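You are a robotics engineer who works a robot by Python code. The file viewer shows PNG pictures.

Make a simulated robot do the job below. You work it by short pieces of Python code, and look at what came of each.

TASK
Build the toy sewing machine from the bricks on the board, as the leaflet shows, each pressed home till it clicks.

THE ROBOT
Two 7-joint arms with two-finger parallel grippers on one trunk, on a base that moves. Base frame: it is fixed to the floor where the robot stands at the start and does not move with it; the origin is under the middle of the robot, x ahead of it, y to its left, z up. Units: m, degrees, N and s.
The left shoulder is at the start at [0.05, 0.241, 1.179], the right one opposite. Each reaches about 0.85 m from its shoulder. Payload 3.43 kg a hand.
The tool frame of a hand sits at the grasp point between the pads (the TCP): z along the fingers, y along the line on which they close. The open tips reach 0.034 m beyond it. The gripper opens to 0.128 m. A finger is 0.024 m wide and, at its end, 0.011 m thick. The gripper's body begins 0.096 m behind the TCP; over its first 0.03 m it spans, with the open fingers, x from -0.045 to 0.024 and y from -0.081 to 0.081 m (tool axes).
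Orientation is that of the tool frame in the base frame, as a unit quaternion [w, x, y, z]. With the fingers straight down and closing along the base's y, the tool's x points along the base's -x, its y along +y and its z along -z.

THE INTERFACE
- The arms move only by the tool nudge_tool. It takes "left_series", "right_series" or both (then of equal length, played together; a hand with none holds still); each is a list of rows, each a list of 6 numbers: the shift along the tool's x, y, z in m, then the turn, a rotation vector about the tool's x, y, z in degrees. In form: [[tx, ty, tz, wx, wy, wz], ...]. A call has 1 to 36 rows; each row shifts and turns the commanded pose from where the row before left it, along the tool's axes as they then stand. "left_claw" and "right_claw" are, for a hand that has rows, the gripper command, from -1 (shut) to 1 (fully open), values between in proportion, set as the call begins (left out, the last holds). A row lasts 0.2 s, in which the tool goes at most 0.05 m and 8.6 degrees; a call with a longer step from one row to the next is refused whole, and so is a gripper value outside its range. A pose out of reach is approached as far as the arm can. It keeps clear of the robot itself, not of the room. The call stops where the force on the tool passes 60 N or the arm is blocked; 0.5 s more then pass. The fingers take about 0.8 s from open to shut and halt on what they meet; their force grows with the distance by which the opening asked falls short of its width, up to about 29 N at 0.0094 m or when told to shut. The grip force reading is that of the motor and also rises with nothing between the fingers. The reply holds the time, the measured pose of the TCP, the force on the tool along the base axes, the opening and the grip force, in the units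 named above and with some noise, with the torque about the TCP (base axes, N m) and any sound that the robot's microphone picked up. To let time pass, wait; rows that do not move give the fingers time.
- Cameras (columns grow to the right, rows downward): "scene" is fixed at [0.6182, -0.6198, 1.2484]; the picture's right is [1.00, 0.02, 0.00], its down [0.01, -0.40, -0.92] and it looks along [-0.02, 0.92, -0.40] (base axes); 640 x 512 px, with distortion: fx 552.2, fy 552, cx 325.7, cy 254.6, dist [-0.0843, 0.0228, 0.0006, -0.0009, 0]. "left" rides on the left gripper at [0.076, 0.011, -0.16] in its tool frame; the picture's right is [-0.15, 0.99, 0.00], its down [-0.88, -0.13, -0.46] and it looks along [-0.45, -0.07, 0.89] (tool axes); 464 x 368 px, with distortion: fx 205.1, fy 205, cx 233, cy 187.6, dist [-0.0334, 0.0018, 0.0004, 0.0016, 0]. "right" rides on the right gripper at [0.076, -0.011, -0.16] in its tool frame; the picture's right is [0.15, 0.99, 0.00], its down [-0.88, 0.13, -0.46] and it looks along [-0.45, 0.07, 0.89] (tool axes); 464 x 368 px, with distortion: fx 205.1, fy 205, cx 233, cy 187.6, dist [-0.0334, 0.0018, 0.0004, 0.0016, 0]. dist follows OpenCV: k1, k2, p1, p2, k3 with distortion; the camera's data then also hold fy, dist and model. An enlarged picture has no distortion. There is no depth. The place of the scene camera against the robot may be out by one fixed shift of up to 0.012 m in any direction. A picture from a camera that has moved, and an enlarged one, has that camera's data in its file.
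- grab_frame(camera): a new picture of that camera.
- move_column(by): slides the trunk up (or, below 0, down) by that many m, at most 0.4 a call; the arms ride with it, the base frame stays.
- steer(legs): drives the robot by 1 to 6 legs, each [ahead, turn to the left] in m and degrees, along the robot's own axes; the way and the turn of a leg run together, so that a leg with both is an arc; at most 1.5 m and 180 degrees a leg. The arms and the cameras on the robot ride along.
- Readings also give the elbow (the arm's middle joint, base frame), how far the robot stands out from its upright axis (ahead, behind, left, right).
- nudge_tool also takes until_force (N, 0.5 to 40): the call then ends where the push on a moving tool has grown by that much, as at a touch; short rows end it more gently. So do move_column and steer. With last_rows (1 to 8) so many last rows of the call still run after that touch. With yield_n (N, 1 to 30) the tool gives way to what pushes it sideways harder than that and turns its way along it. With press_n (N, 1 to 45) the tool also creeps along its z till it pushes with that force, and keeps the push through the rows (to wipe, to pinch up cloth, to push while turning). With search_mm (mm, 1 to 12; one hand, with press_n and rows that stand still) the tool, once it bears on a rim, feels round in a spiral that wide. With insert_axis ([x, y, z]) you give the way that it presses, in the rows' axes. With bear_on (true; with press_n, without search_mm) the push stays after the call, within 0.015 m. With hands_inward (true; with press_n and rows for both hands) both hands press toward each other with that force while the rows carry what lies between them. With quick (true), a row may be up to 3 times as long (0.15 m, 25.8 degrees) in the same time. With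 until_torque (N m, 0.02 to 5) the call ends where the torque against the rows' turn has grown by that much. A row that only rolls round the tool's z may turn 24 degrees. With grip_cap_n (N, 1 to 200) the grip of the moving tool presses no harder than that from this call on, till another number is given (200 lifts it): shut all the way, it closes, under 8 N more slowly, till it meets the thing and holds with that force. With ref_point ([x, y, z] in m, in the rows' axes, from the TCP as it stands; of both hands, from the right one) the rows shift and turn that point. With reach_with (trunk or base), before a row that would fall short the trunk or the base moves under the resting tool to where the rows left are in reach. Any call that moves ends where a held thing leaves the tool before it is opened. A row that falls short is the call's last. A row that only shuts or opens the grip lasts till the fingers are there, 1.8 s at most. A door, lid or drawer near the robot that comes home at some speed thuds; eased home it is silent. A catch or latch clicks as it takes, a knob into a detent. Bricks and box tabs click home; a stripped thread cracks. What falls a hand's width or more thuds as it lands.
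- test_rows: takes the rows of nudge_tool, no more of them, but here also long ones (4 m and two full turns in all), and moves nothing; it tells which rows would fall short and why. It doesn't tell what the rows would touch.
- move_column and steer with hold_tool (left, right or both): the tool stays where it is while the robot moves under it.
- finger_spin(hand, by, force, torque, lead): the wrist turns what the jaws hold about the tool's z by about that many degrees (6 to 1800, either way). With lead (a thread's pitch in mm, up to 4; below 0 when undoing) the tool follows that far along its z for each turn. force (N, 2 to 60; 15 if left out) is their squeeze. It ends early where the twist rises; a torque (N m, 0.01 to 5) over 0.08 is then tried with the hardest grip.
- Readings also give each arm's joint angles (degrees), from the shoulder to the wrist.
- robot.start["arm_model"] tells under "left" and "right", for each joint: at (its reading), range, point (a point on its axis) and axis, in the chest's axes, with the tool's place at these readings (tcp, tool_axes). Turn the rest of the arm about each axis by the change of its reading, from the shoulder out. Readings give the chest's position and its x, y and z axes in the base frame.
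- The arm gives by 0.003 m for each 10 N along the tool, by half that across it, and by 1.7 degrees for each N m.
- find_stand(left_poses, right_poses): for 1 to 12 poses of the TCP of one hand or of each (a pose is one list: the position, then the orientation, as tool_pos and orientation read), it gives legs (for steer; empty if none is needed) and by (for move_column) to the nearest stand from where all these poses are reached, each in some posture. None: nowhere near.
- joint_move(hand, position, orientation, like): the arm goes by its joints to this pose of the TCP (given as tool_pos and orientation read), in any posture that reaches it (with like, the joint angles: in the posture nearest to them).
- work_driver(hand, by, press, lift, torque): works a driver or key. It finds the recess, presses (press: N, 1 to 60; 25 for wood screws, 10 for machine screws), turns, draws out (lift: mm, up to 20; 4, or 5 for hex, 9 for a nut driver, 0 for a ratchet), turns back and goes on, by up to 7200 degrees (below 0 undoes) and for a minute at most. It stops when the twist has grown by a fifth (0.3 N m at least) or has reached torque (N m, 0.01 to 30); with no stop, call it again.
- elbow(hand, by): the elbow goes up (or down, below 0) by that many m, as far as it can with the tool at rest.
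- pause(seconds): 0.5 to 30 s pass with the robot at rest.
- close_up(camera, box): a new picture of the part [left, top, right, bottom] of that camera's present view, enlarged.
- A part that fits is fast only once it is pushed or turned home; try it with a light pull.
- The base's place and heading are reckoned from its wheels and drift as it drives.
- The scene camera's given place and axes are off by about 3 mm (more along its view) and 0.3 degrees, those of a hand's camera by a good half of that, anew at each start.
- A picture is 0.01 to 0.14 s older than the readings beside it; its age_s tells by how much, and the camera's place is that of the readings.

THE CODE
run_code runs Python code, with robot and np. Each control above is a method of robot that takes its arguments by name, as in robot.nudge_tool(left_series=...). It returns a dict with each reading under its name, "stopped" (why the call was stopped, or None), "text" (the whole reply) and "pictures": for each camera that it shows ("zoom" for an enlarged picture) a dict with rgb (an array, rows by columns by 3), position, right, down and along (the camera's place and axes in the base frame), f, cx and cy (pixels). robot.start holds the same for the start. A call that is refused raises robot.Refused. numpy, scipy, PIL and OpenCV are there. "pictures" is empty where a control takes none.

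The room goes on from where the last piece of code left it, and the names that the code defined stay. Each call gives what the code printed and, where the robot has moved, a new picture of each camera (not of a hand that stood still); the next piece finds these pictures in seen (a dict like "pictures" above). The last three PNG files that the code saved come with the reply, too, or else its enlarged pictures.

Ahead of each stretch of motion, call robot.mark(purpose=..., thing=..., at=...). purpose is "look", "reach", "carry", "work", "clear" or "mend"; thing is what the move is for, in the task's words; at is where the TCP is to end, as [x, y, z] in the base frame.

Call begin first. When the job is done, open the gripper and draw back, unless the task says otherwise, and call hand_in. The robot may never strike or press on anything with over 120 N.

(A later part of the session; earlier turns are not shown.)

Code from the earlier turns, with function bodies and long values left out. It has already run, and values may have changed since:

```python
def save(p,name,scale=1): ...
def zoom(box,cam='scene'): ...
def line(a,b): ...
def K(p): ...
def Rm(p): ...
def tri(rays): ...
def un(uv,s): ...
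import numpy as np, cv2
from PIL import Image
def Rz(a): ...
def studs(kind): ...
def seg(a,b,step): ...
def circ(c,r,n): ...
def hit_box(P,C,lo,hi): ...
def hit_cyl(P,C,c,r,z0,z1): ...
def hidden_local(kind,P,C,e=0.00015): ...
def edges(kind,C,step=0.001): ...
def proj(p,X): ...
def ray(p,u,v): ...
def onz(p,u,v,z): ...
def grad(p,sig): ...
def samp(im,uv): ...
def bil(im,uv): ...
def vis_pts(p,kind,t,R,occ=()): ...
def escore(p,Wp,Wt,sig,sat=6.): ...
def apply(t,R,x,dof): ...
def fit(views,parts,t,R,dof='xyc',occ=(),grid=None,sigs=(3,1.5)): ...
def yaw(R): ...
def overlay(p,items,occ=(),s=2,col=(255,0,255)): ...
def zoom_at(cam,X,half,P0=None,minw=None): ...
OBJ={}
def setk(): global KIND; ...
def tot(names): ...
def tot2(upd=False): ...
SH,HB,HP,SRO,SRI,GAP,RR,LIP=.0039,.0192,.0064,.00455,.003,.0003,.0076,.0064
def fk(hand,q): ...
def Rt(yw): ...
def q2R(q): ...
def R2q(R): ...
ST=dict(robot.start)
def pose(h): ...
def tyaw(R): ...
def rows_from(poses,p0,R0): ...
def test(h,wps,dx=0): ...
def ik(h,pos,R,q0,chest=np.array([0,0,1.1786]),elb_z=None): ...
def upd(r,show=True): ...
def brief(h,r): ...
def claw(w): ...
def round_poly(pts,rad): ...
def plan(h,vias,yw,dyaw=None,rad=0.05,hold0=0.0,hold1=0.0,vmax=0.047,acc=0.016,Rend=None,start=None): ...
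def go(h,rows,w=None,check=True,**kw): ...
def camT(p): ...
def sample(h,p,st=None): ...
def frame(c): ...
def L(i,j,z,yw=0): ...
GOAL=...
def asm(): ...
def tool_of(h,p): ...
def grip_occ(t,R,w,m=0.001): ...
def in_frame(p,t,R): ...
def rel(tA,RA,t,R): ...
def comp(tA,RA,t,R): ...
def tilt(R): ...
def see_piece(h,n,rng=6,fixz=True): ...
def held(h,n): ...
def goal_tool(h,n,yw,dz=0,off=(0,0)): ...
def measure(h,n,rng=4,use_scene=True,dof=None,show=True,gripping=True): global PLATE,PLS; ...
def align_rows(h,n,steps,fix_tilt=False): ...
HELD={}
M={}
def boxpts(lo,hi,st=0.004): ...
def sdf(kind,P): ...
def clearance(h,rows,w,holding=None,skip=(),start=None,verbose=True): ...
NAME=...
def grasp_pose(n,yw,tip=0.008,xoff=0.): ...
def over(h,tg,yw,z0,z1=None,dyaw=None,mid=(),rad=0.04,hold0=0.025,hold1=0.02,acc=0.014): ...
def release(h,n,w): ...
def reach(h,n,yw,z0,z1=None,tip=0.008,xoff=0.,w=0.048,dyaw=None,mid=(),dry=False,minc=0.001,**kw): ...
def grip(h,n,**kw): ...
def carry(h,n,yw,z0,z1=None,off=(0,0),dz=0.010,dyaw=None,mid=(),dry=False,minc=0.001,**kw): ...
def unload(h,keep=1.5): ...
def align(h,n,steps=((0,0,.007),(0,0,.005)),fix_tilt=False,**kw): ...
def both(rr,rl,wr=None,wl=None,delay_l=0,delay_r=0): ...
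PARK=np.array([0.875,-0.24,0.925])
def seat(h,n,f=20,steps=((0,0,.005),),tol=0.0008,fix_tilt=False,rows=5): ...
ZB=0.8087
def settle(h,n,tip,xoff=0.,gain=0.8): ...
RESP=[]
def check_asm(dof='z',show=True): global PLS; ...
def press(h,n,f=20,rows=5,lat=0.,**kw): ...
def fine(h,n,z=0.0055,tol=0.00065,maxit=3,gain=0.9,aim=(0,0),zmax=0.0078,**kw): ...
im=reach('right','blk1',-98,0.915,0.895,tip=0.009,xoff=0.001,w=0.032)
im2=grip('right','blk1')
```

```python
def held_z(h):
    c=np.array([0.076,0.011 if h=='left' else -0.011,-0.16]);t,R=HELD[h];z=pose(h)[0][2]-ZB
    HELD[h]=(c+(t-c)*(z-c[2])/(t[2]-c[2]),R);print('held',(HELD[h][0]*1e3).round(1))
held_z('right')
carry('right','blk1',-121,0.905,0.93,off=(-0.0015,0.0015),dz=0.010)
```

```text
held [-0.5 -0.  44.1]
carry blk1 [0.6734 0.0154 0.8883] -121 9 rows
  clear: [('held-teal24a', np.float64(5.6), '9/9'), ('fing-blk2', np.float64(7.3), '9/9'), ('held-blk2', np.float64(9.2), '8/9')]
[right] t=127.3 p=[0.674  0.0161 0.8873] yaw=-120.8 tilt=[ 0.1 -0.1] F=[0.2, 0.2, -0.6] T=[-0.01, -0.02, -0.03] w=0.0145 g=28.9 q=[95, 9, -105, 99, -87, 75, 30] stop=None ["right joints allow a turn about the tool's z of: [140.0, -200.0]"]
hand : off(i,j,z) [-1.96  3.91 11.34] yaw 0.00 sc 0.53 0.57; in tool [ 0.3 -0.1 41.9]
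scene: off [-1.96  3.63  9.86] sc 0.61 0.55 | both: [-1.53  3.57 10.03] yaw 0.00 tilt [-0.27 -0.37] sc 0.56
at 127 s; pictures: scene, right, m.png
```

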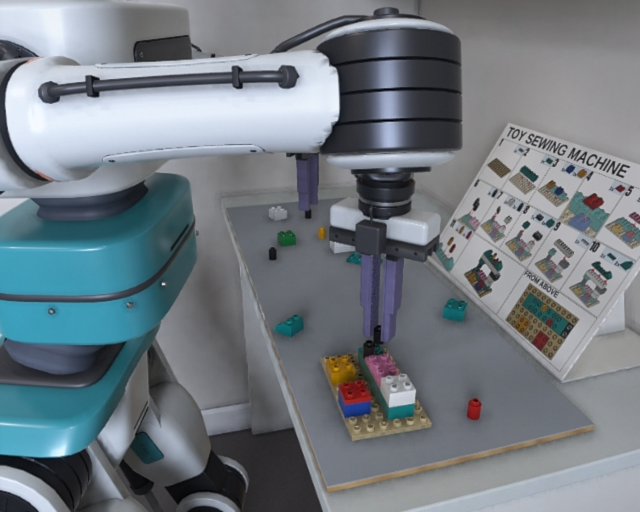

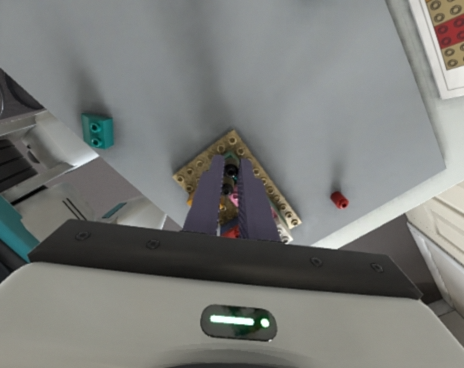

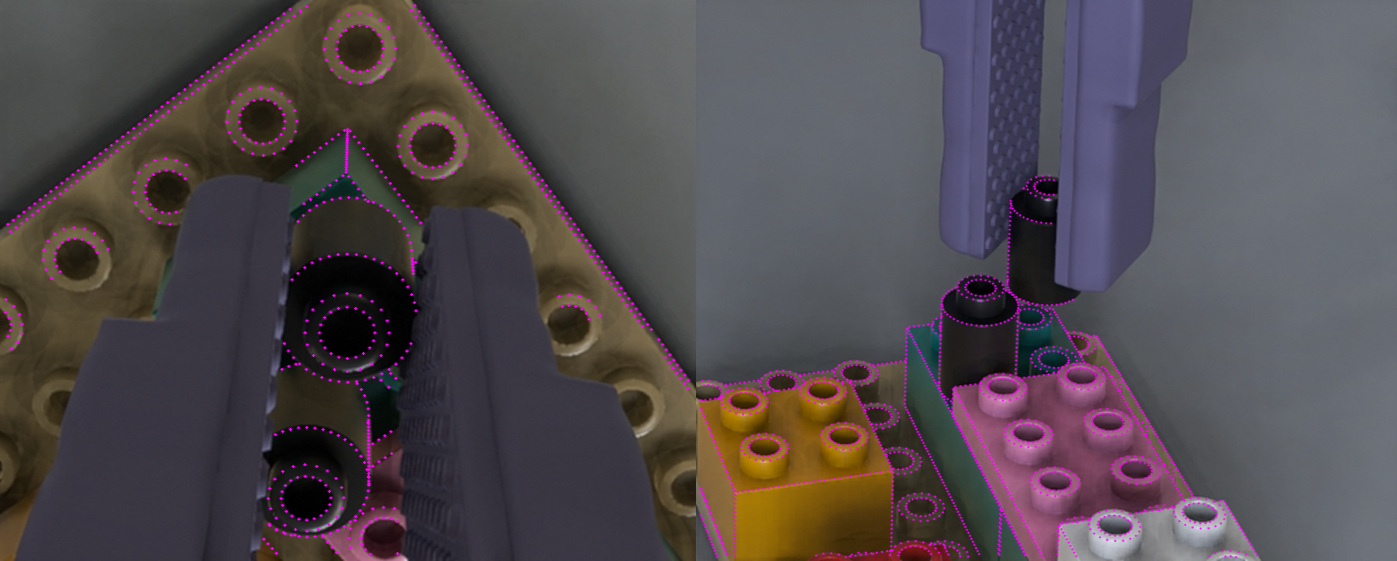

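```python
if fine('right','blk1',gain=0.85): print(press('right','blk1',14,rows=6,lat=0.4))
```

```text
[right] t=128.0 p=[0.6716 0.0131 0.8834] yaw=-120.7 tilt=[ 0.1 -0.2] F=[0.5, -0.7, -0.1] T=[0.01, -0.01, 0.0] w=0.0145 g=29.2 q=[95, 10, -106, 100, -88, 75, 30] stop=None ["right joints allow a turn about the tool's z of: [140.0, -200.0]"]
hand : off(i,j,z) [0.2  0.72 7.85] yaw 0.00 sc 0.55 0.58; in tool [ 0.5 -0.1 41.5]
scene: off [0.2  0.35 5.97] sc 0.56 0.55 | both: [0.73 0.29 6.21] yaw 0.00 tilt [-0.18 -0.42] sc 0.56
   cmd [ 1.3  -3.04 -4.53] got [ 2.27 -3.28 -3.83]
[right] t=128.5 p=[0.6708 0.0138 0.883 ] yaw=-120.8 tilt=[ 0.1 -0.2] F=[0.7, 1.0, 0.2] T=[-0.03, 0.0, 0.03] w=0.0145 g=29.3 q=[95, 10, -105, 100, -88, 75, 30] stop=None ["right joints allow a turn about the tool's z of: [140.0, -200.0]"]
hand : off(i,j,z) [-0.25  0.84  6.78] yaw 0.00 sc 0.56 0.59; in tool [ 0.2 -0.1 42.3]
scene: off [-0.25  0.48  5.74] sc 0.59 0.55 | both: [0.04 0.56 5.85] yaw 0.00 tilt [-0.16 -0.43] sc 0.56
   cmd [-0.62 -0.25  0.  ] got [-0.69  0.27 -0.35]
[right] t=129.9 p=[0.6716 0.0144 0.8781] yaw=-120.8 tilt=[ 0.3 -0.2] F=[-1.5, -2.0, 13.5] T=[-0.07, 0.06, 0.0] w=0.0145 g=28.5 q=[94, 10, -106, 100, -88, 74, 30] stop=None ["right joints allow a turn about the tool's z of: [140.0, -200.0]", 'heard: click']
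hand : off(i,j,z) [-0.37  0.45  1.59] yaw 0.00 sc 0.55 0.57; in tool [ 0.3 -0.1 41.8]
scene: off [-0.37  0.26 -0.07] sc 0.52 0.55 | both: [0.08 0.09 0.22] yaw 0.00 tilt [-0.13 -0.44] sc 0.54
True
at 130 s; pictures: scene, right, m.png
```

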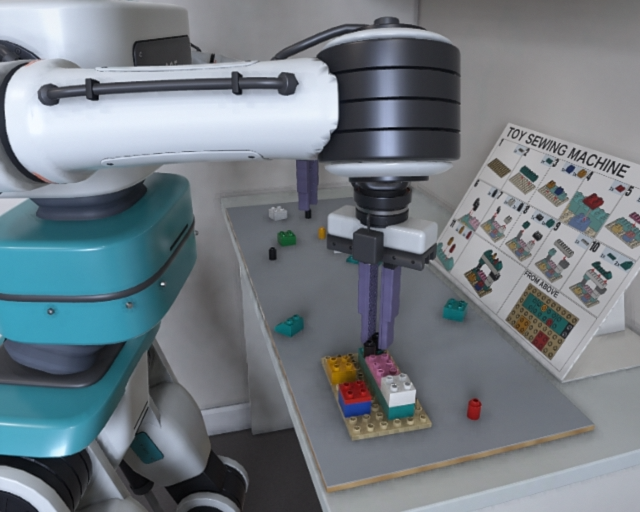

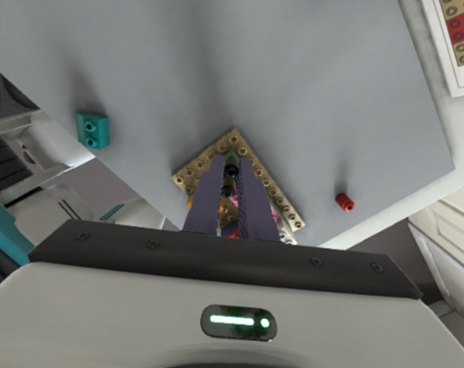

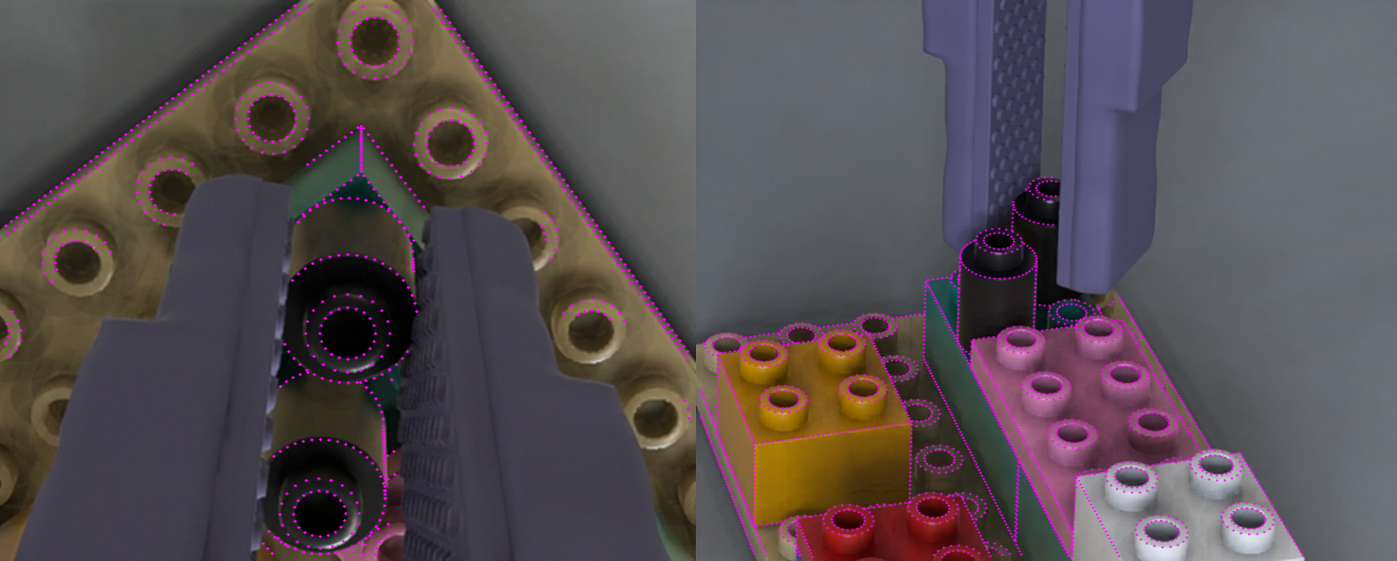

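```python
unload('right');release('right','blk1',0.026)
p0,_=pose('right')
rr=plan('right',[[p0[0],p0[1],0.925],PARK+[-0.01,0,0]],-80,hold0=0.035,acc=0.014);clearance('right',rr,0.026)
tg,y=grasp_pose('blk4',160,0.008);rl=plan('left',[tg],y,vmax=0.008,acc=0.004);clearance('left',rl,0.038)
robot.mark(purpose='reach',thing=NAME['blk4'],at=tg.tolist())
both(rr,rl,delay_l=len(rr)-len(rl))
im=see_piece('left','blk4')
im2=grip('left','blk4');held_z('left')
Image.fromarray(np.hstack([im,im2])).save('a.png')
check_asm(show=False)
GOAL['blk4']=L(1,4,2*HB);GOAL['blk3']=L(2,3,2*HB)
carry('left','blk4',104,0.90,0.935,dz=0.011,dry=True)
```

```text
[right] t=130.5 p=[0.6711 0.0144 0.8782] yaw=-120.8 tilt=[ 0.3 -0.1] F=[0.0, 0.0, 2.6] T=[0.01, -0.05, 0.02] w=0.0145 g=28.9 q=[94, 10, -106, 100, -89, 74, 30] stop=None ["right joints allow a turn about the tool's z of: [140.0, -200.0]"]
[right] t=131.5 p=[0.6695 0.0143 0.8762] yaw=-120.8 tilt=[ 0.3 -0.1] F=[-0.4, -0.3, 0.9] T=[0.04, 0.03, -0.02] w=0.0263 g=0.1 q=[94, 10, -106, 100, -89, 74, 30] stop=None ["right joints allow a turn about the tool's z of: [140.0, -200.0]"]
  clear: [('fing-blk1', np.float64(3.6), '1/11'), ('fing-pink', np.float64(3.9), '1/11'), ('fing-teal24a', np.float64(5.6), '1/11'), ('fing-blk2', np.float64(7.3), '1/11')]
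  clear: [('fing-blk4', np.float64(11.1), '3/5')]
[right] t=134.2 p=[ 0.8667 -0.2413  0.9235] yaw=-80.3 tilt=[-0.4  0.2] F=[0.3, 0.0, 0.5] T=[-0.01, 0.01, -0.01] w=0.0263 g=0.0 q=[96, 33, -103, 68, -82, 83, -66] stop=None ["left joints allow a turn about the tool's z of: [140.0, -200.0]", "right joints allow a turn about the tool's z of: [240.0, -100.0]"]
[left] t=134.2 p=[0.5496 0.6077 0.8507] yaw=160.2 tilt=[-0.1  0.4] F=[-0.9, -1.1, 0.0] T=[0.0, 0.02, -0.01] w=0.0378 g=0.1 q=[90, 107, -106, 98, -93, 74, -28] stop=None ["left joints allow a turn about the tool's z of: [140.0, -200.0]", "right joints allow a turn about the tool's z of: [240.0, -100.0]"]
see blk4: moved [ 1.6 -0.2  0. ] dyaw 0.0 zfree 0.8124 sc 0.55
[left] t=134.9 p=[0.5495 0.6077 0.8508] yaw=160.2 tilt=[-0.1  0.4] F=[-0.7, 0.7, 0.4] T=[-0.01, 0.01, 0.02] w=0.0144 g=29.1 q=[90, 107, -106, 98, -93, 74, -28] stop=None ["left joints allow a turn about the tool's z of: [140.0, -200.0]"]
held blk4: in tool [ 2.6  0.6 40. ] yaw -160.2 sc 0.54
held [ 1.8  0.5 42.1]
base [-0.2 -0.7  0. ] -75.81 0.53
  teal24a [ 0.   -0.14  0.26] 0.51
  teal24b [0.   0.11 0.01] 0.62
  blue [ 0.   -0.01  0.06] 0.68
  yellow [ 0.   -0.04 -0.01] 0.57
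  redp [ 0.   -0.01 -0.04] 0.6
  whiteA [ 0.    0.11 -0.1 ] 0.62
  pink [ 0.    0.11 -0.08] 0.55
  blk2 [ 0.    0.2  -0.02] 0.57
  blk1 [ 0.   -0.05  0.19] 0.59
carry blk4 [0.6715 0.0159 0.9071] 104 18 rows
  clear: [('held-blk1', np.float64(7.2), '18/18')]
every row is in reach
at 135 s; pictures: scene, right, left, a.png
```

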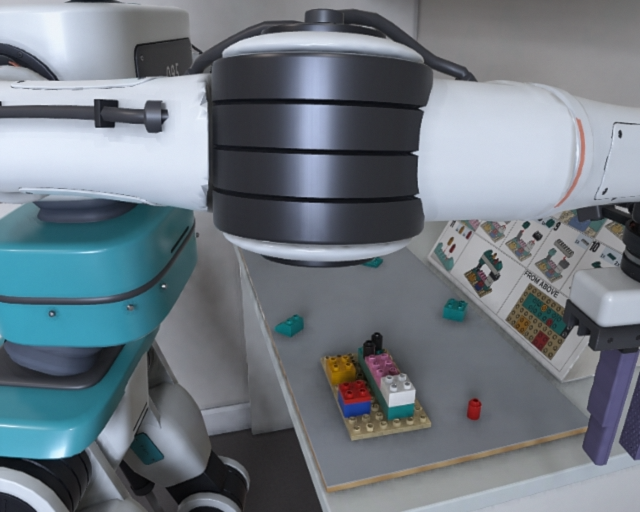

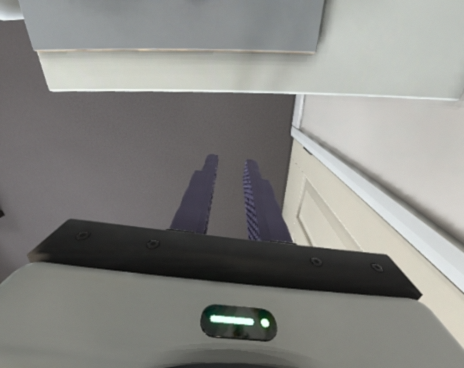

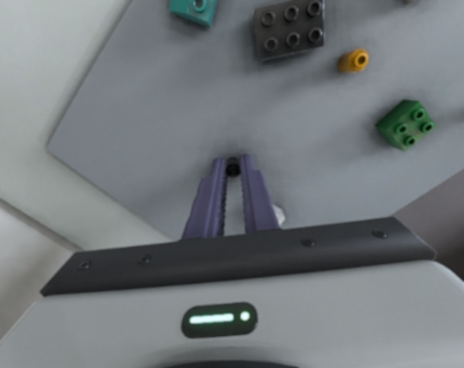

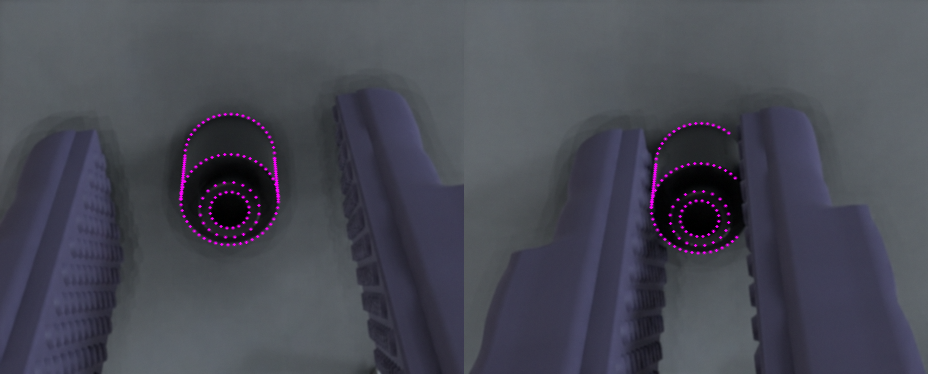

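```python
RR=0.0077
print(ST['trunk travel left (down, up)'],ST['chest position'])
up=min(0.055,ST['trunk travel left (down, up)'][1]-0.002)
robot.mark(purpose='carry',thing=NAME['blk4'],at=(pose('left')[0]+[0,0,up]).tolist())
r=upd(robot.move_column(by=up),False);brief('left',r);print(ST['chest position'],ST['right_tool_pos'],ST['robot x, y, heading'])
carry('left','blk4',104,0.0,0.935,dz=0.012)
```

```text
[-0.348, 0.053] [0.2886, -0.0002, 1.1744]
[left] t=136.1 p=[0.5489 0.6077 0.902 ] yaw=160.2 tilt=[-0.1  0.4] F=[0.0, -0.1, -0.6] T=[-0.01, 0.0, 0.0] w=0.0144 g=28.3 q=[91, 107, -107, 98, -93, 74, -28] stop=None []
[0.2885, -0.0007, 1.2253] [0.8655, -0.2423, 0.9751] [0.2908, -0.0006, 0.2]
carry blk4 [0.6715 0.0159 0.9081] 104 17 rows
  clear: [('held-blk1', np.float64(8.1), '17/17')]
[left] t=139.9 p=[0.6726 0.0164 0.9082] yaw=104.1 tilt=[ 0.2 -0.5] F=[0.5, 0.4, 0.2] T=[-0.01, -0.01, -0.01] w=0.0144 g=28.7 q=[86, 17, -101, 103, -97, 79, 12] stop=None ["left joints allow a turn about the tool's z of: [180.0, -160.0]"]
hand : off(i,j,z) [-1.11  1.14  9.73] yaw 0.00 sc 0.54 0.56; in tool [ 0.6  0.7 44.6]
scene: off [-1.11  1.55 12.34] sc 0.63 0.55 | both: [ 0.39  0.87 13.29] yaw 0.00 tilt [-0.19 -0.61] sc 0.57
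at 140 s; pictures: scene, right, left, m.png
```

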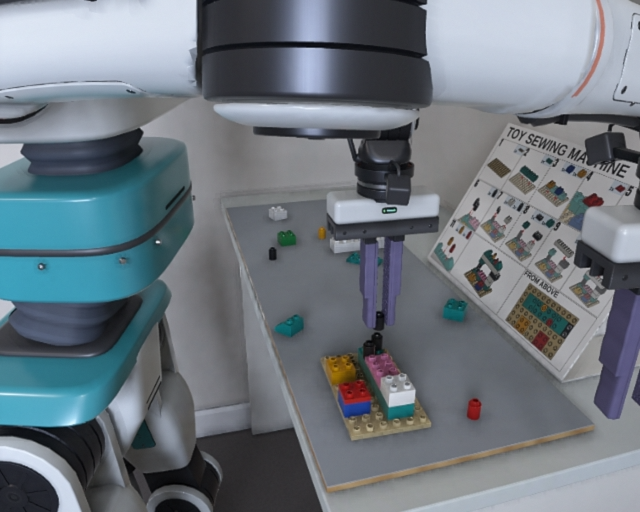

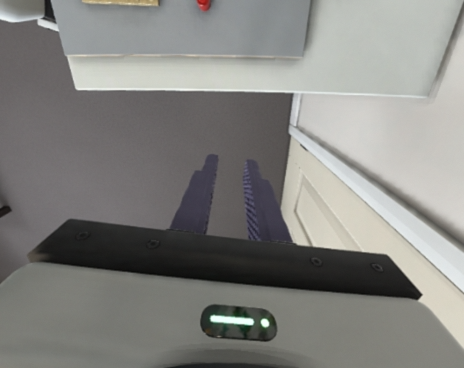

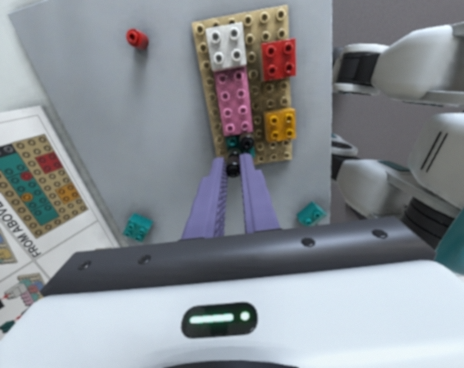

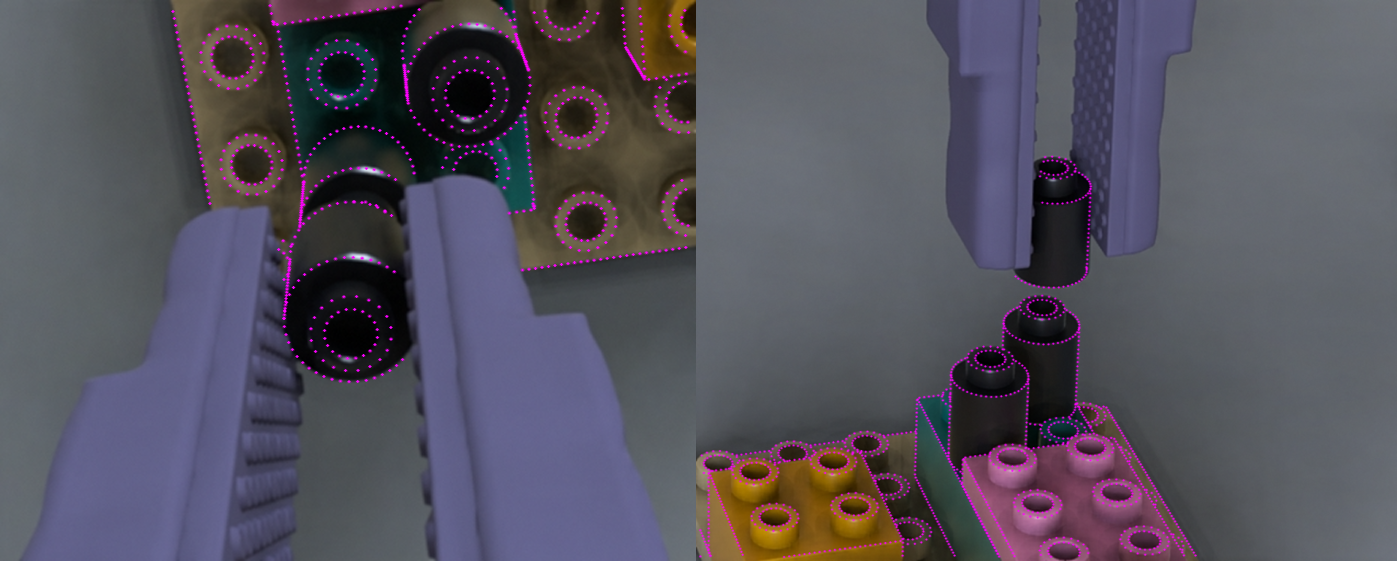

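```python
s=open('ctl.py').read()
i0=s.index('def measure');i1=s.index('def align_rows');ms=s[i0:i1]
ms=ms.replace("""tA,RA,s2=fit([pw,p],A,tA,RA,'xyzc',occ=occ+[(k,th,Rh)],sigs=(2,1.2))""",
"""tA,RA,s2=fit([pw,p],A,tA,RA,'xyzc',occ=occ+[(k,th,Rh)],sigs=(2,));Plate_new=(tA-(tt-pm),RA)
    tA,RA,s2=fit([pw,p],A,tA,RA,'xyzabc',occ=occ+[(k,th,Rh)],sigs=(1.5,1.2));print('   asm tilt in hand view',tilt(RA).round(2))""")
ms=ms.replace("PLATE=(tA-(tt-pm),RA)","PLATE=Plate_new")
ms=ms.replace("ctr=0.5*(tA+[0,0,.01])+0.5*(tA+RA@GOAL[n][0]);pw=zoom_at(h,ctr,0.085,F)","ctr=0.5*(tA+[0,0,.01])+0.5*(tA+RA@GOAL[n][0]);pw=zoom_at(h,ctr,0.095,F)")
exec(ms)
measure('left','blk4',rng=1.5)
if fine('left','blk4',gain=0.85): print(press('left','blk4',14,rows=6,lat=0.4))
```

```text
asm tilt in hand view [-0.06  0.06]
hand : off(i,j,z) [-1.37  1.26  9.  ] yaw 0.00 sc 0.52 0.55; in tool [ 0.4  0.6 45.2]
scene: off [-1.37  1.61 12.24] sc 0.64 0.55 | both: [ 0.16  0.92 13.22] yaw 0.00 tilt [-0.12 -0.57] sc 0.56
[left] t=140.8 p=[0.6704 0.0147 0.9013] yaw=104.1 tilt=[ 0.2 -0.1] F=[-0.1, 0.0, 0.6] T=[0.01, 0.02, -0.01] w=0.0144 g=28.5 q=[85, 16, -101, 103, -98, 78, 12] stop=None ["left joints allow a turn about the tool's z of: [180.0, -160.0]"]
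   asm tilt in hand view [0.15 0.04]
hand : off(i,j,z) [-1.12  0.67  1.87] yaw 0.00 sc 0.54 0.55; in tool [ 0.5  0.5 45.1]
scene: off [-1.12  1.21  0.6 ] sc 0.30 0.55 | both: [-1.5   0.77  0.83] yaw 0.00 tilt [-0.23 -0.65] sc 0.43
   cmd [-0.13 -0.78 -7.72] got [ -1.66  -0.15 -12.4 ]
[left] t=141.6 p=[0.6719 0.0137 0.9067] yaw=104.1 tilt=[ 0.2 -0.5] F=[0.9, 0.2, -0.1] T=[0.0, 0.01, -0.01] w=0.0144 g=29.0 q=[86, 16, -101, 103, -97, 79, 12] stop=None ["left joints allow a turn about the tool's z of: [180.0, -160.0]"]
   asm tilt in hand view [0.06 0.26]
hand : off(i,j,z) [0.36 0.35 7.76] yaw 0.00 sc 0.54 0.55; in tool [ 0.7  0.7 44.2]
scene: off [0.36 0.77 9.92] sc 0.61 0.55 | both: [ 1.48  0.17 10.63] yaw 0.00 tilt [-0.02 -0.66] sc 0.55
   cmd [ 1.27 -0.65  4.67] got [ 2.98 -0.6   9.8 ]
[left] t=142.3 p=[0.6723 0.0162 0.9004] yaw=104.1 tilt=[ 0.2 -0.3] F=[0.0, -0.3, 0.1] T=[0.02, 0.0, -0.03] w=0.0144 g=29.1 q=[85, 16, -101, 103, -98, 78, 12] stop=None ["left joints allow a turn about the tool's z of: [180.0, -160.0]"]
   asm tilt in hand view [0.16 0.13]
hand : off(i,j,z) [-1.86  0.7   1.96] yaw 0.00 sc 0.53 0.55; in tool [ 0.6  0.6 44.7]
scene: off [-1.86  1.68  0.68] sc 0.29 0.55 | both: [-2.32  0.93  0.72] yaw 0.00 tilt [-0.13 -0.58] sc 0.42
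   cmd [-1.26 -0.14 -5.13] got [-3.8   0.76 -9.91]
at 142 s; pictures: scene, left, m.png
```

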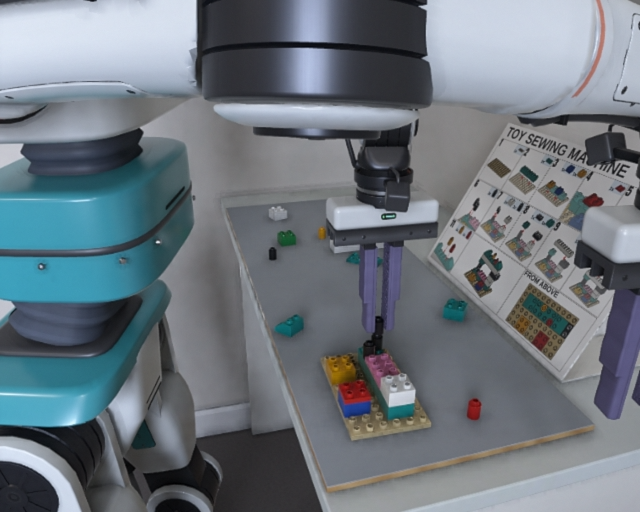

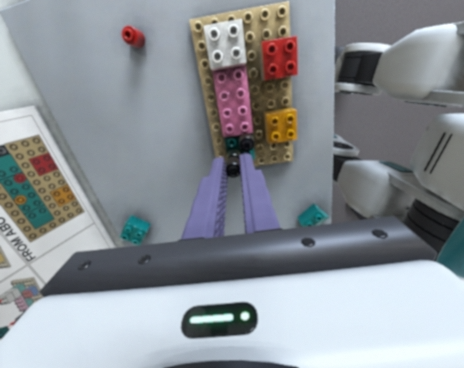

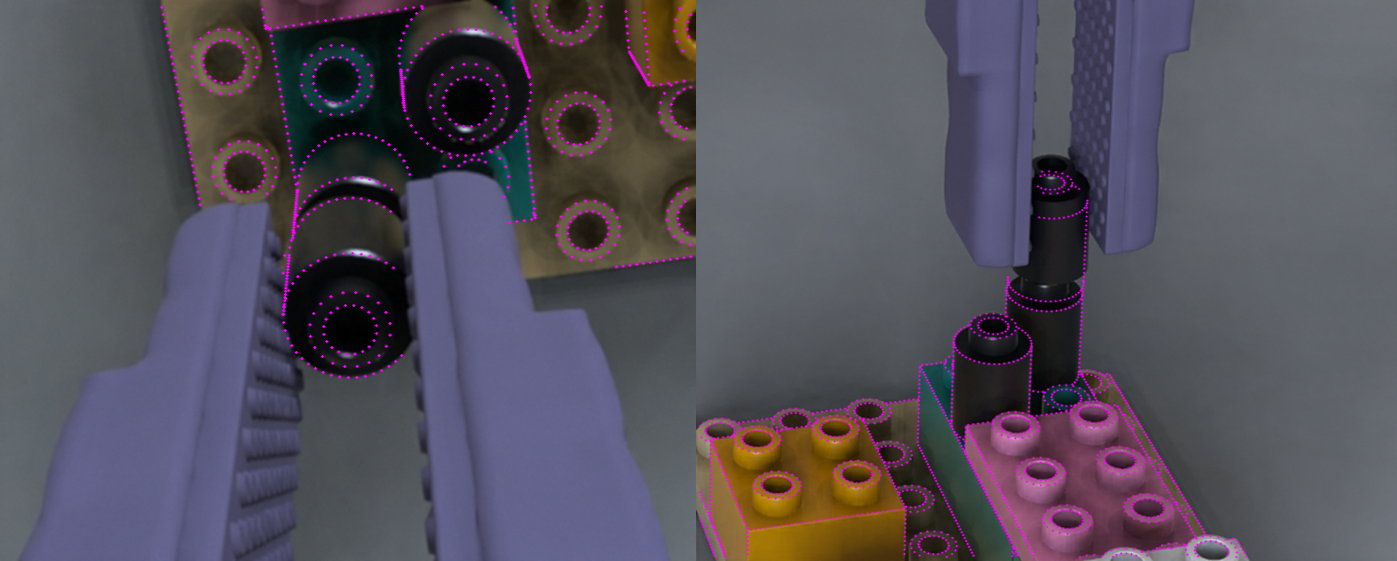

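```python
ms=ms.replace("""t1,R1,s4=fit(vs[1:],k,tr,Rr,'yz',occ=occl+A,sigs=(4,2.5,1.2))""",
"""d_=tr-vs[0]['position'];d_/=np.linalg.norm(d_);cand=[]
        for a_ in np.arange(-7,7.1,0.5)*1e-3:
            P_,T_=vis_pts(vs[1],k,tr+a_*d_,Rr,occl+A);cand.append((escore(vs[1],P_@Rr.T+tr+a_*d_,T_@Rr.T,2.5).mean(),a_))
        tr=tr+max(cand)[1]*d_
        t1,R1,s4=fit(vs[1:],k,tr,Rr,'yz',occ=occl+A,sigs=(2.5,1.2));assert s4>0.4,s4""")
ms=ms.replace("sigs=(2.5,1.5,1.2))\n        print(f'scene","sigs=(1.8,1.2))\n        print(f'scene")
exec(ms)
RR=0.0076
measure('left','blk4',rng=1.5)
measure('left','blk4',rng=1.5)
```

```text
asm tilt in hand view [-0.08  0.17]
hand : off(i,j,z) [-0.97  0.38  3.75] yaw 0.00 sc 0.54 0.55; in tool [ 1.3  0.8 42.8]
scene: off [-0.11  0.57  6.01] sc 0.57 0.55 | both: [-0.02  0.27  6.1 ] yaw 0.00 tilt [-0.03 -0.35] sc 0.54
   asm tilt in hand view [-0.04  0.12]
hand : off(i,j,z) [-1.22  0.62  2.94] yaw 0.00 sc 0.54 0.55; in tool [ 1.1  0.6 43.5]
scene: off [-0.02  0.51  6.02] sc 0.56 0.55 | both: [-0.01  0.35  6.08] yaw 0.00 tilt [-0.08 -0.38] sc 0.54
at 142 s; pictures: m.png
```

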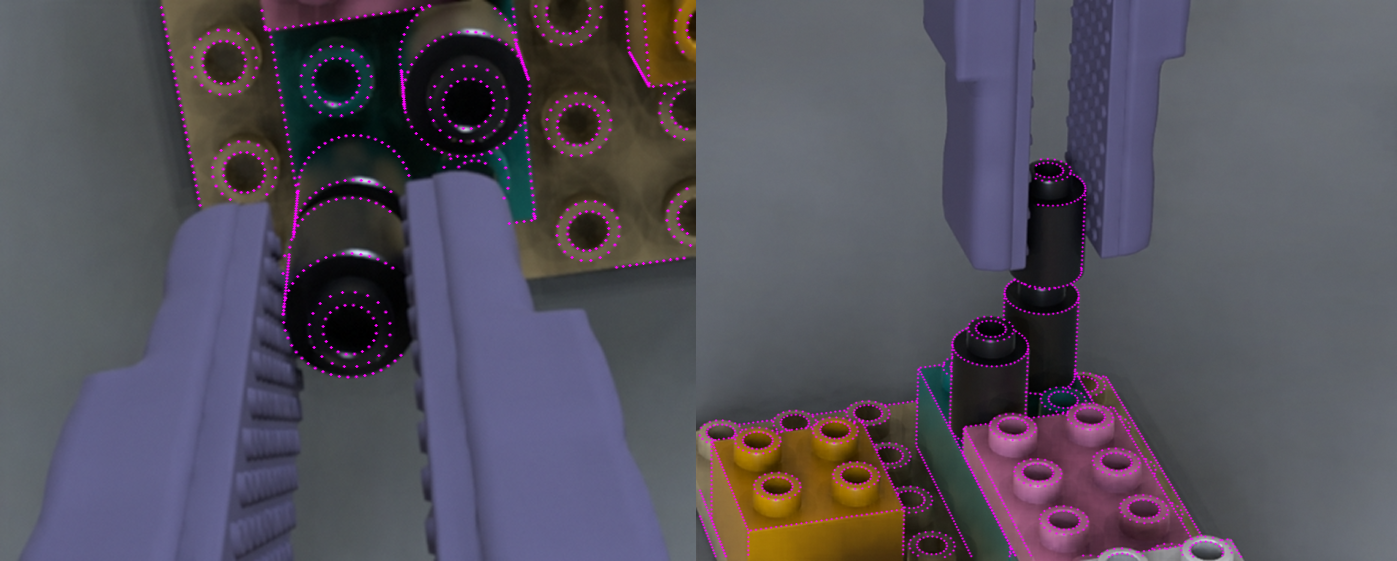

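```python
print(press('left','blk4',14,rows=6,lat=0.4))
```

```text
[left] t=143.7 p=[0.6714 0.0163 0.8994] yaw=104.1 tilt=[ 0.4 -0.3] F=[0.3, 2.8, 13.1] T=[0.1, 0.04, -0.04] w=0.0143 g=29.4 q=[85, 16, -102, 103, -98, 78, 12] stop=None ["left joints allow a turn about the tool's z of: [180.0, -160.0]"]
   asm tilt in hand view [-0.2   0.08]
hand : off(i,j,z) [-1.11  1.01  2.05] yaw 0.00 sc 0.52 0.55; in tool [ 1.2  0.6 43. ]
scene: off [-0.26  0.82  4.36] sc 0.57 0.55 | both: [-0.21  0.82  4.38] yaw 0.00 tilt [ 0.06 -0.41] sc 0.54
False
at 144 s; pictures: scene, m.png
```

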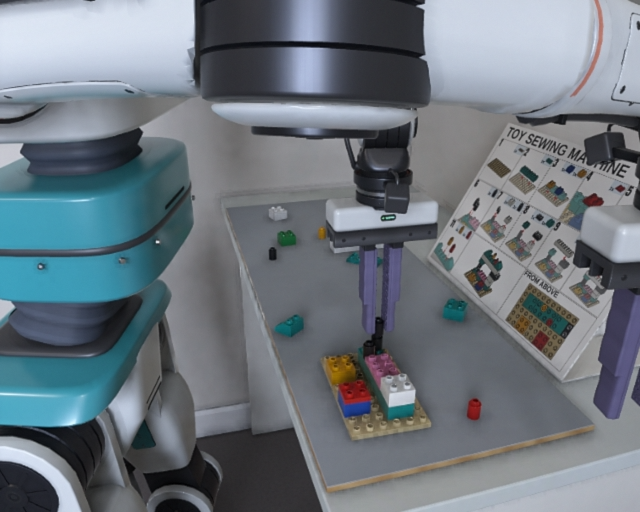

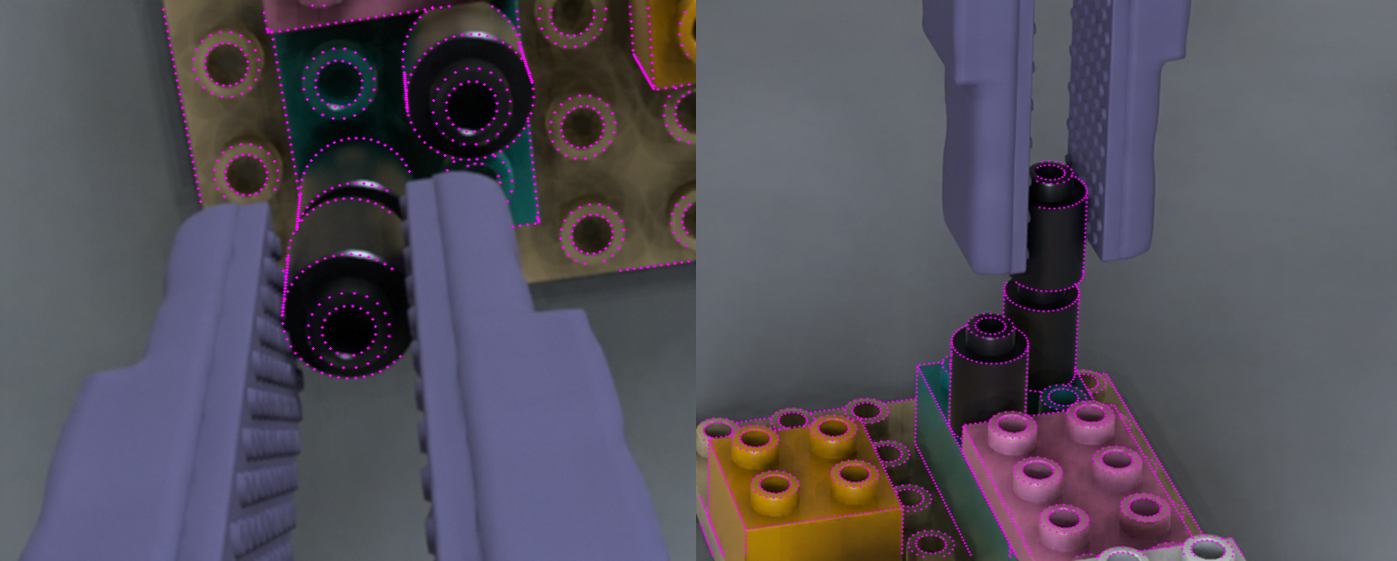

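```python
def slide(h,n,f=3,extra=0.0005):
    o=M[h]['off'][:2];v=-o*(1+extra/np.linalg.norm(o));d=M[h]['tool'][1].T@np.array([*v,0])/3
    robot.mark(purpose='work',thing=NAME[n],at=goal_tool(h,n,tyaw(pose(h)[1]))[0].tolist())
    r=go(h,[[0]*6]*2+[[float(d[0]),float(d[1]),0,0,0,0]]*3+[[0]*6],check=False,press_n=f);measure(h,n,rng=1.5)
    return 'click' in r['text']
print(slide('left','blk4'))
```

```text
[left] t=145.4 p=[0.6696 0.0151 0.8974] yaw=104.1 tilt=[ 0.3 -0.2] F=[-0.1, 1.3, 1.2] T=[0.02, -0.05, -0.01] w=0.0143 g=28.5 q=[85, 16, -102, 103, -98, 78, 12] stop=None ["left joints allow a turn about the tool's z of: [180.0, -160.0]"]
   asm tilt in hand view [0.02 0.14]
hand : off(i,j,z) [-0.77 -0.01  0.75] yaw 0.00 sc 0.51 0.54; in tool [ 1.3  0.7 42.6]
  plate moved in scene by [-0.5 -0.5  0. ] 0.23
scene: off [-0.26  0.    2.27] sc 0.60 0.55 | both: [-0.18 -0.05  2.31] yaw 0.00 tilt [-0.04 -0.61] sc 0.55
False
at 145 s; pictures: scene, m.png
```

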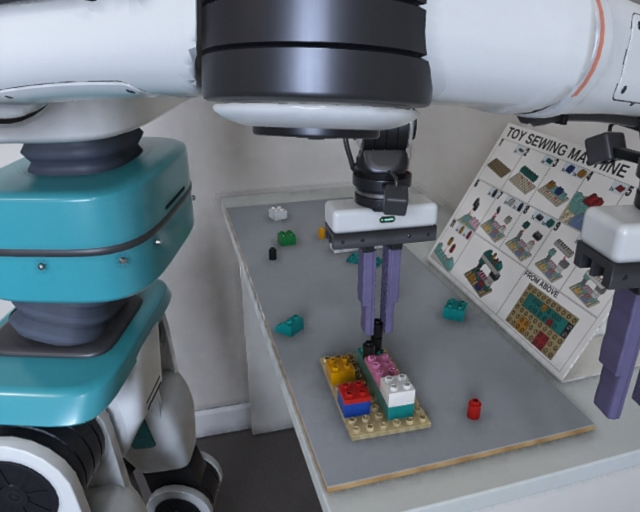

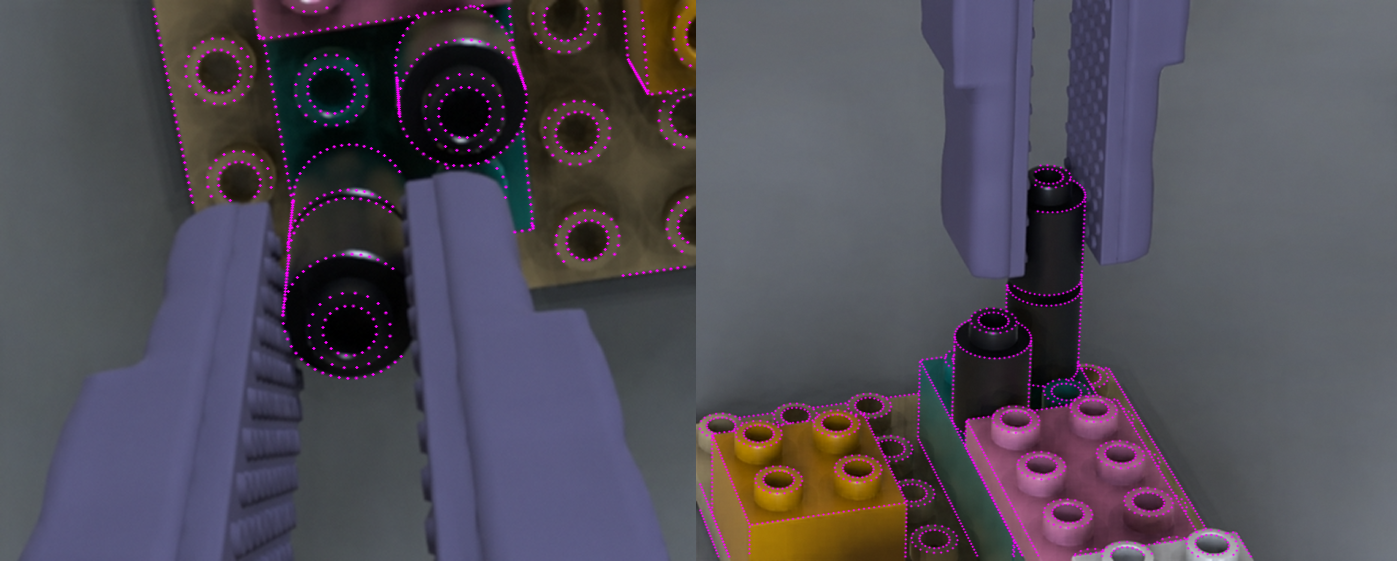

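```python
ok=press('left','blk4',14,rows=4);print(ok)
if ok:
    unload('left');release('left','blk4',0.032)
    for z1 in(0.885,0.878):
        reach('left','blk3',120,0.92,z1,tip=0.008,w=0.032,mid=[[0.58,0.30,0.895]],dry=True)
```

```text
[left] t=146.4 p=[0.6709 0.0157 0.8956] yaw=104.1 tilt=[ 0.4 -0.3] F=[-0.6, 2.2, 14.3] T=[0.09, 0.03, 0.03] w=0.0143 g=28.4 q=[84, 16, -102, 103, -98, 78, 12] stop=None ["left joints allow a turn about the tool's z of: [180.0, -160.0]", 'heard: click']
   asm tilt in hand view [-0.07  0.19]
hand : off(i,j,z) [-2.04  0.09 -4.86] yaw 0.00 sc 0.50 0.54; in tool [-0.   0.6 46. ]
scene: off [-0.51  0.17 -0.28] sc 0.59 0.55 | both: [-0.14 -0.14  0.01] yaw 0.00 tilt [ 0.12 -0.51] sc 0.49
True
[left] t=146.8 p=[0.6707 0.0157 0.8957] yaw=104.1 tilt=[ 0.2 -0.3] F=[-0.4, 0.2, 0.1] T=[0.01, -0.01, -0.01] w=0.0143 g=29.2 q=[85, 16, -102, 103, -98, 78, 12] stop=None ["left joints allow a turn about the tool's z of: [180.0, -160.0]"]
[left] t=147.6 p=[0.6706 0.0158 0.8957] yaw=104.1 tilt=[ 0.2 -0.3] F=[-0.6, 1.2, -0.4] T=[0.01, -0.03, 0.03] w=0.0323 g=0.2 q=[85, 16, -102, 103, -98, 78, 12] stop=None ["left joints allow a turn about the tool's z of: [180.0, -160.0]"]
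reach blk3 [0.4922 0.367  0.8507] 120 13 rows
  clear: [('fing-blk2', np.float64(5.9), '1/13'), ('fing-blk4', np.float64(7.9), '1/13'), ('fing-blk3', np.float64(8.2), '12/13')]
every row is in reach
reach blk3 [0.4922 0.367  0.8507] 120 13 rows
  clear: [('fing-blk2', np.float64(5.8), '1/13'), ('fing-blk3', np.float64(7.5), '12/13'), ('fing-blk4', np.float64(7.9), '1/13')]
every row is in reach
at 148 s; pictures: scene, left, m.png
```

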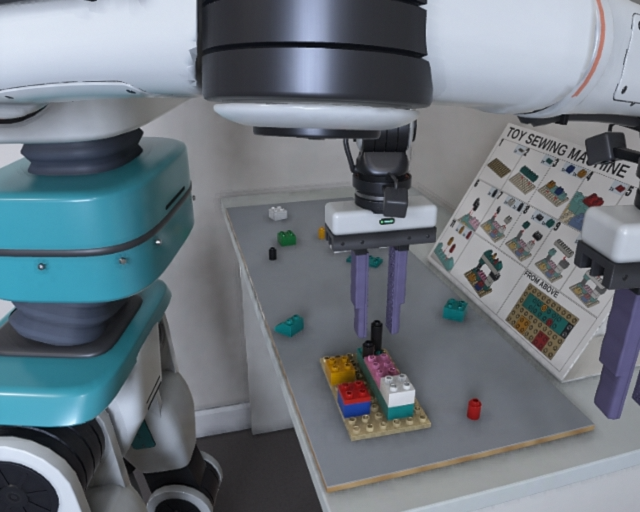

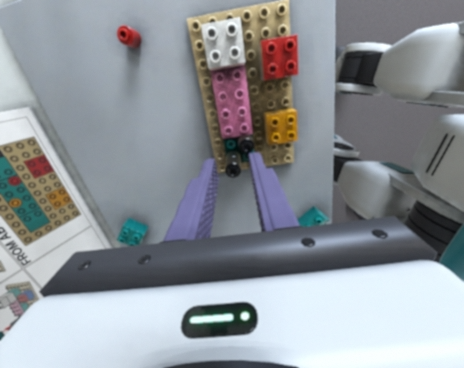

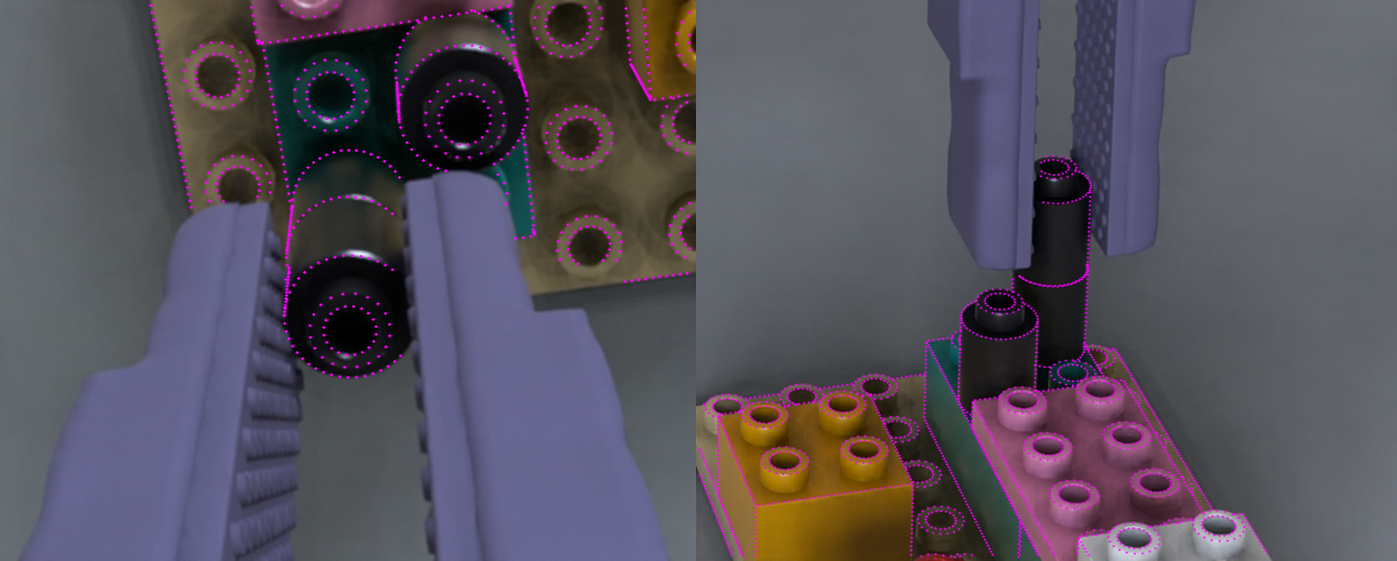

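```python
im=reach('left','blk3',115,0.928,0.886,tip=0.008,xoff=0.0015,w=0.032,mid=[[0.57,0.30,0.897]])
check_asm(show=False)
im2=grip('left','blk3');held_z('left')
Image.fromarray(np.hstack([im,im2])).save('a.png')
carry('left','blk3',59,0.884,0.945,off=(0.002,-0.002),dz=0.011,mid=[[0.56,0.29,0.90]],dry=True)
```

```text
reach blk3 [0.4928 0.3657 0.8507] 115 13 rows
  clear: [('fing-blk2', np.float64(5.9), '1/13'), ('fing-blk4', np.float64(7.9), '1/13'), ('fing-blk3', np.float64(8.3), '12/13')]
[left] t=150.7 p=[0.4938 0.3652 0.852 ] yaw=115.0 tilt=[0.1 0.2] F=[0.8, 0.2, -0.1] T=[0.0, 0.0, 0.03] w=0.0323 g=0.0 q=[77, 100, -116, 141, -121, 65, -17] stop=None ["left joints allow a turn about the tool's z of: [150.0, -190.0]"]
see blk3: moved [-0.  -0.5  0. ] dyaw 0.0 zfree 0.8096 sc 0.52
base [-0.9 -1.3  0. ] -75.5 0.53
  teal24a [ 0.  -0.1  0.3] 0.45
  teal24b [0.   0.15 0.04] 0.62
  blue [0.   0.03 0.02] 0.69
  yellow [ 0.   -0.01  0.  ] 0.58
  redp [ 0.   -0.02  0.03] 0.6
  whiteA [ 0.    0.01 -0.08] 0.61
  pink [ 0.    0.05 -0.05] 0.55
  blk2 [0.   0.16 0.13] 0.54
  blk1 [ 0.   -0.05  0.42] 0.5
  blk4 [0.   0.09 0.23] 0.57
[left] t=151.4 p=[0.4936 0.3652 0.8519] yaw=115.0 tilt=[0.1 0.2] F=[-0.1, 0.5, 0.2] T=[0.06, 0.03, 0.0] w=0.0142 g=28.5 q=[77, 100, -116, 141, -122, 65, -17] stop=None ["left joints allow a turn about the tool's z of: [150.0, -190.0]"]
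held blk3: in tool [-1.2  0.7 42.3] yaw -115.0 sc 0.51
held [-1.5  0.6 43.2]
carry blk3 [ 0.6577 -0.0102  0.9085] 59 14 rows
  clear: [('held-blk2', np.float64(6.5), '14/14'), ('fing-blk4', np.float64(8.5), '14/14'), ('held-blk4', np.float64(9.9), '14/14')]
every row is in reach
at 151 s; pictures: scene, left, a.png
```

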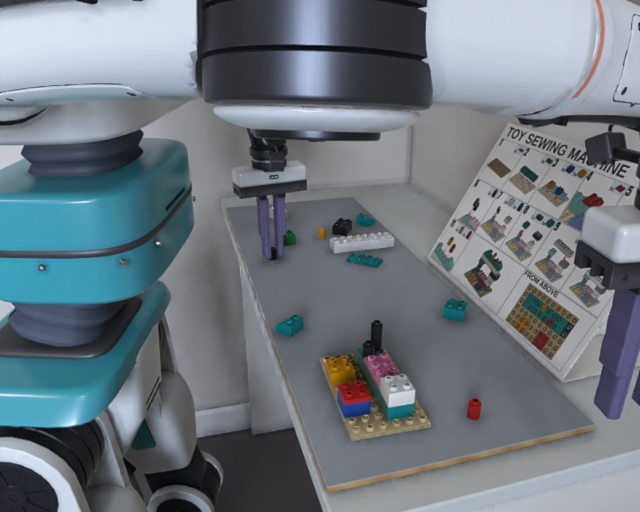

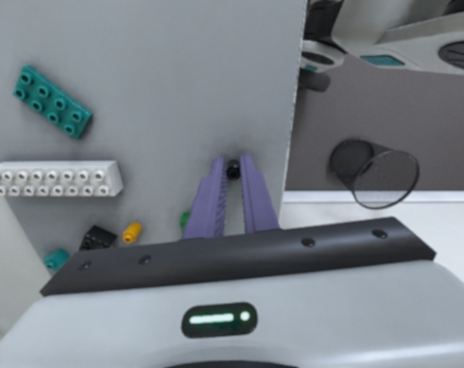

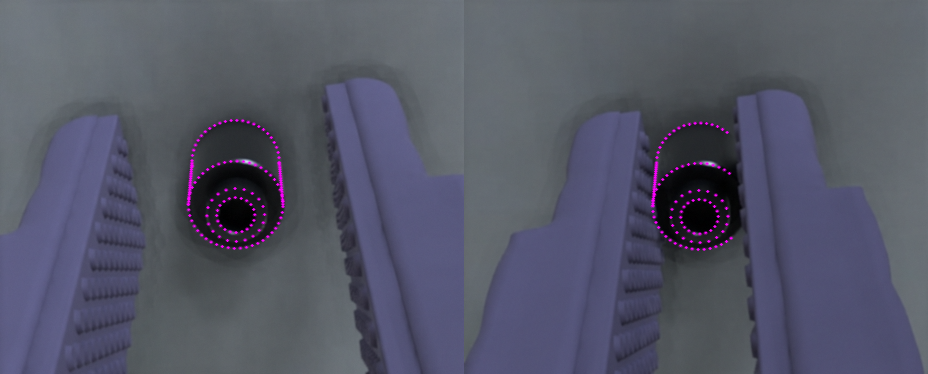

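```python
carry('left','blk3',59,0.884,0.948,off=(0.0015,-0.0015),dz=0.011,mid=[[0.56,0.29,0.90]])
```

```text
carry blk3 [ 0.658  -0.0096  0.9085] 59 14 rows
  clear: [('held-blk2', np.float64(6.6), '14/14'), ('fing-blk4', np.float64(7.9), '14/14'), ('held-blk4', np.float64(9.2), '14/14')]
[left] t=154.7 p=[ 0.6575 -0.0098  0.9058] yaw=59.1 tilt=[-0.1  0.1] F=[0.3, -1.0, 0.3] T=[0.02, 0.04, -0.05] w=0.0142 g=28.9 q=[87, 12, -102, 102, -96, 78, -30] stop=None ["left joints allow a turn about the tool's z of: [140.0, -200.0]"]
   asm tilt in hand view [0.02 0.22]
hand : off(i,j,z) [ 3.07 -2.3  14.34] yaw 0.00 sc 0.48 0.55; in tool [ 1.1  1.  37.5]
scene: off [ 2.22 -0.71 10.55] sc 0.60 0.55 | both: [ 2.56 -0.86 10.75] yaw 0.00 tilt [-0.12  0.02] sc 0.51
at 155 s; pictures: scene, left, m.png
```

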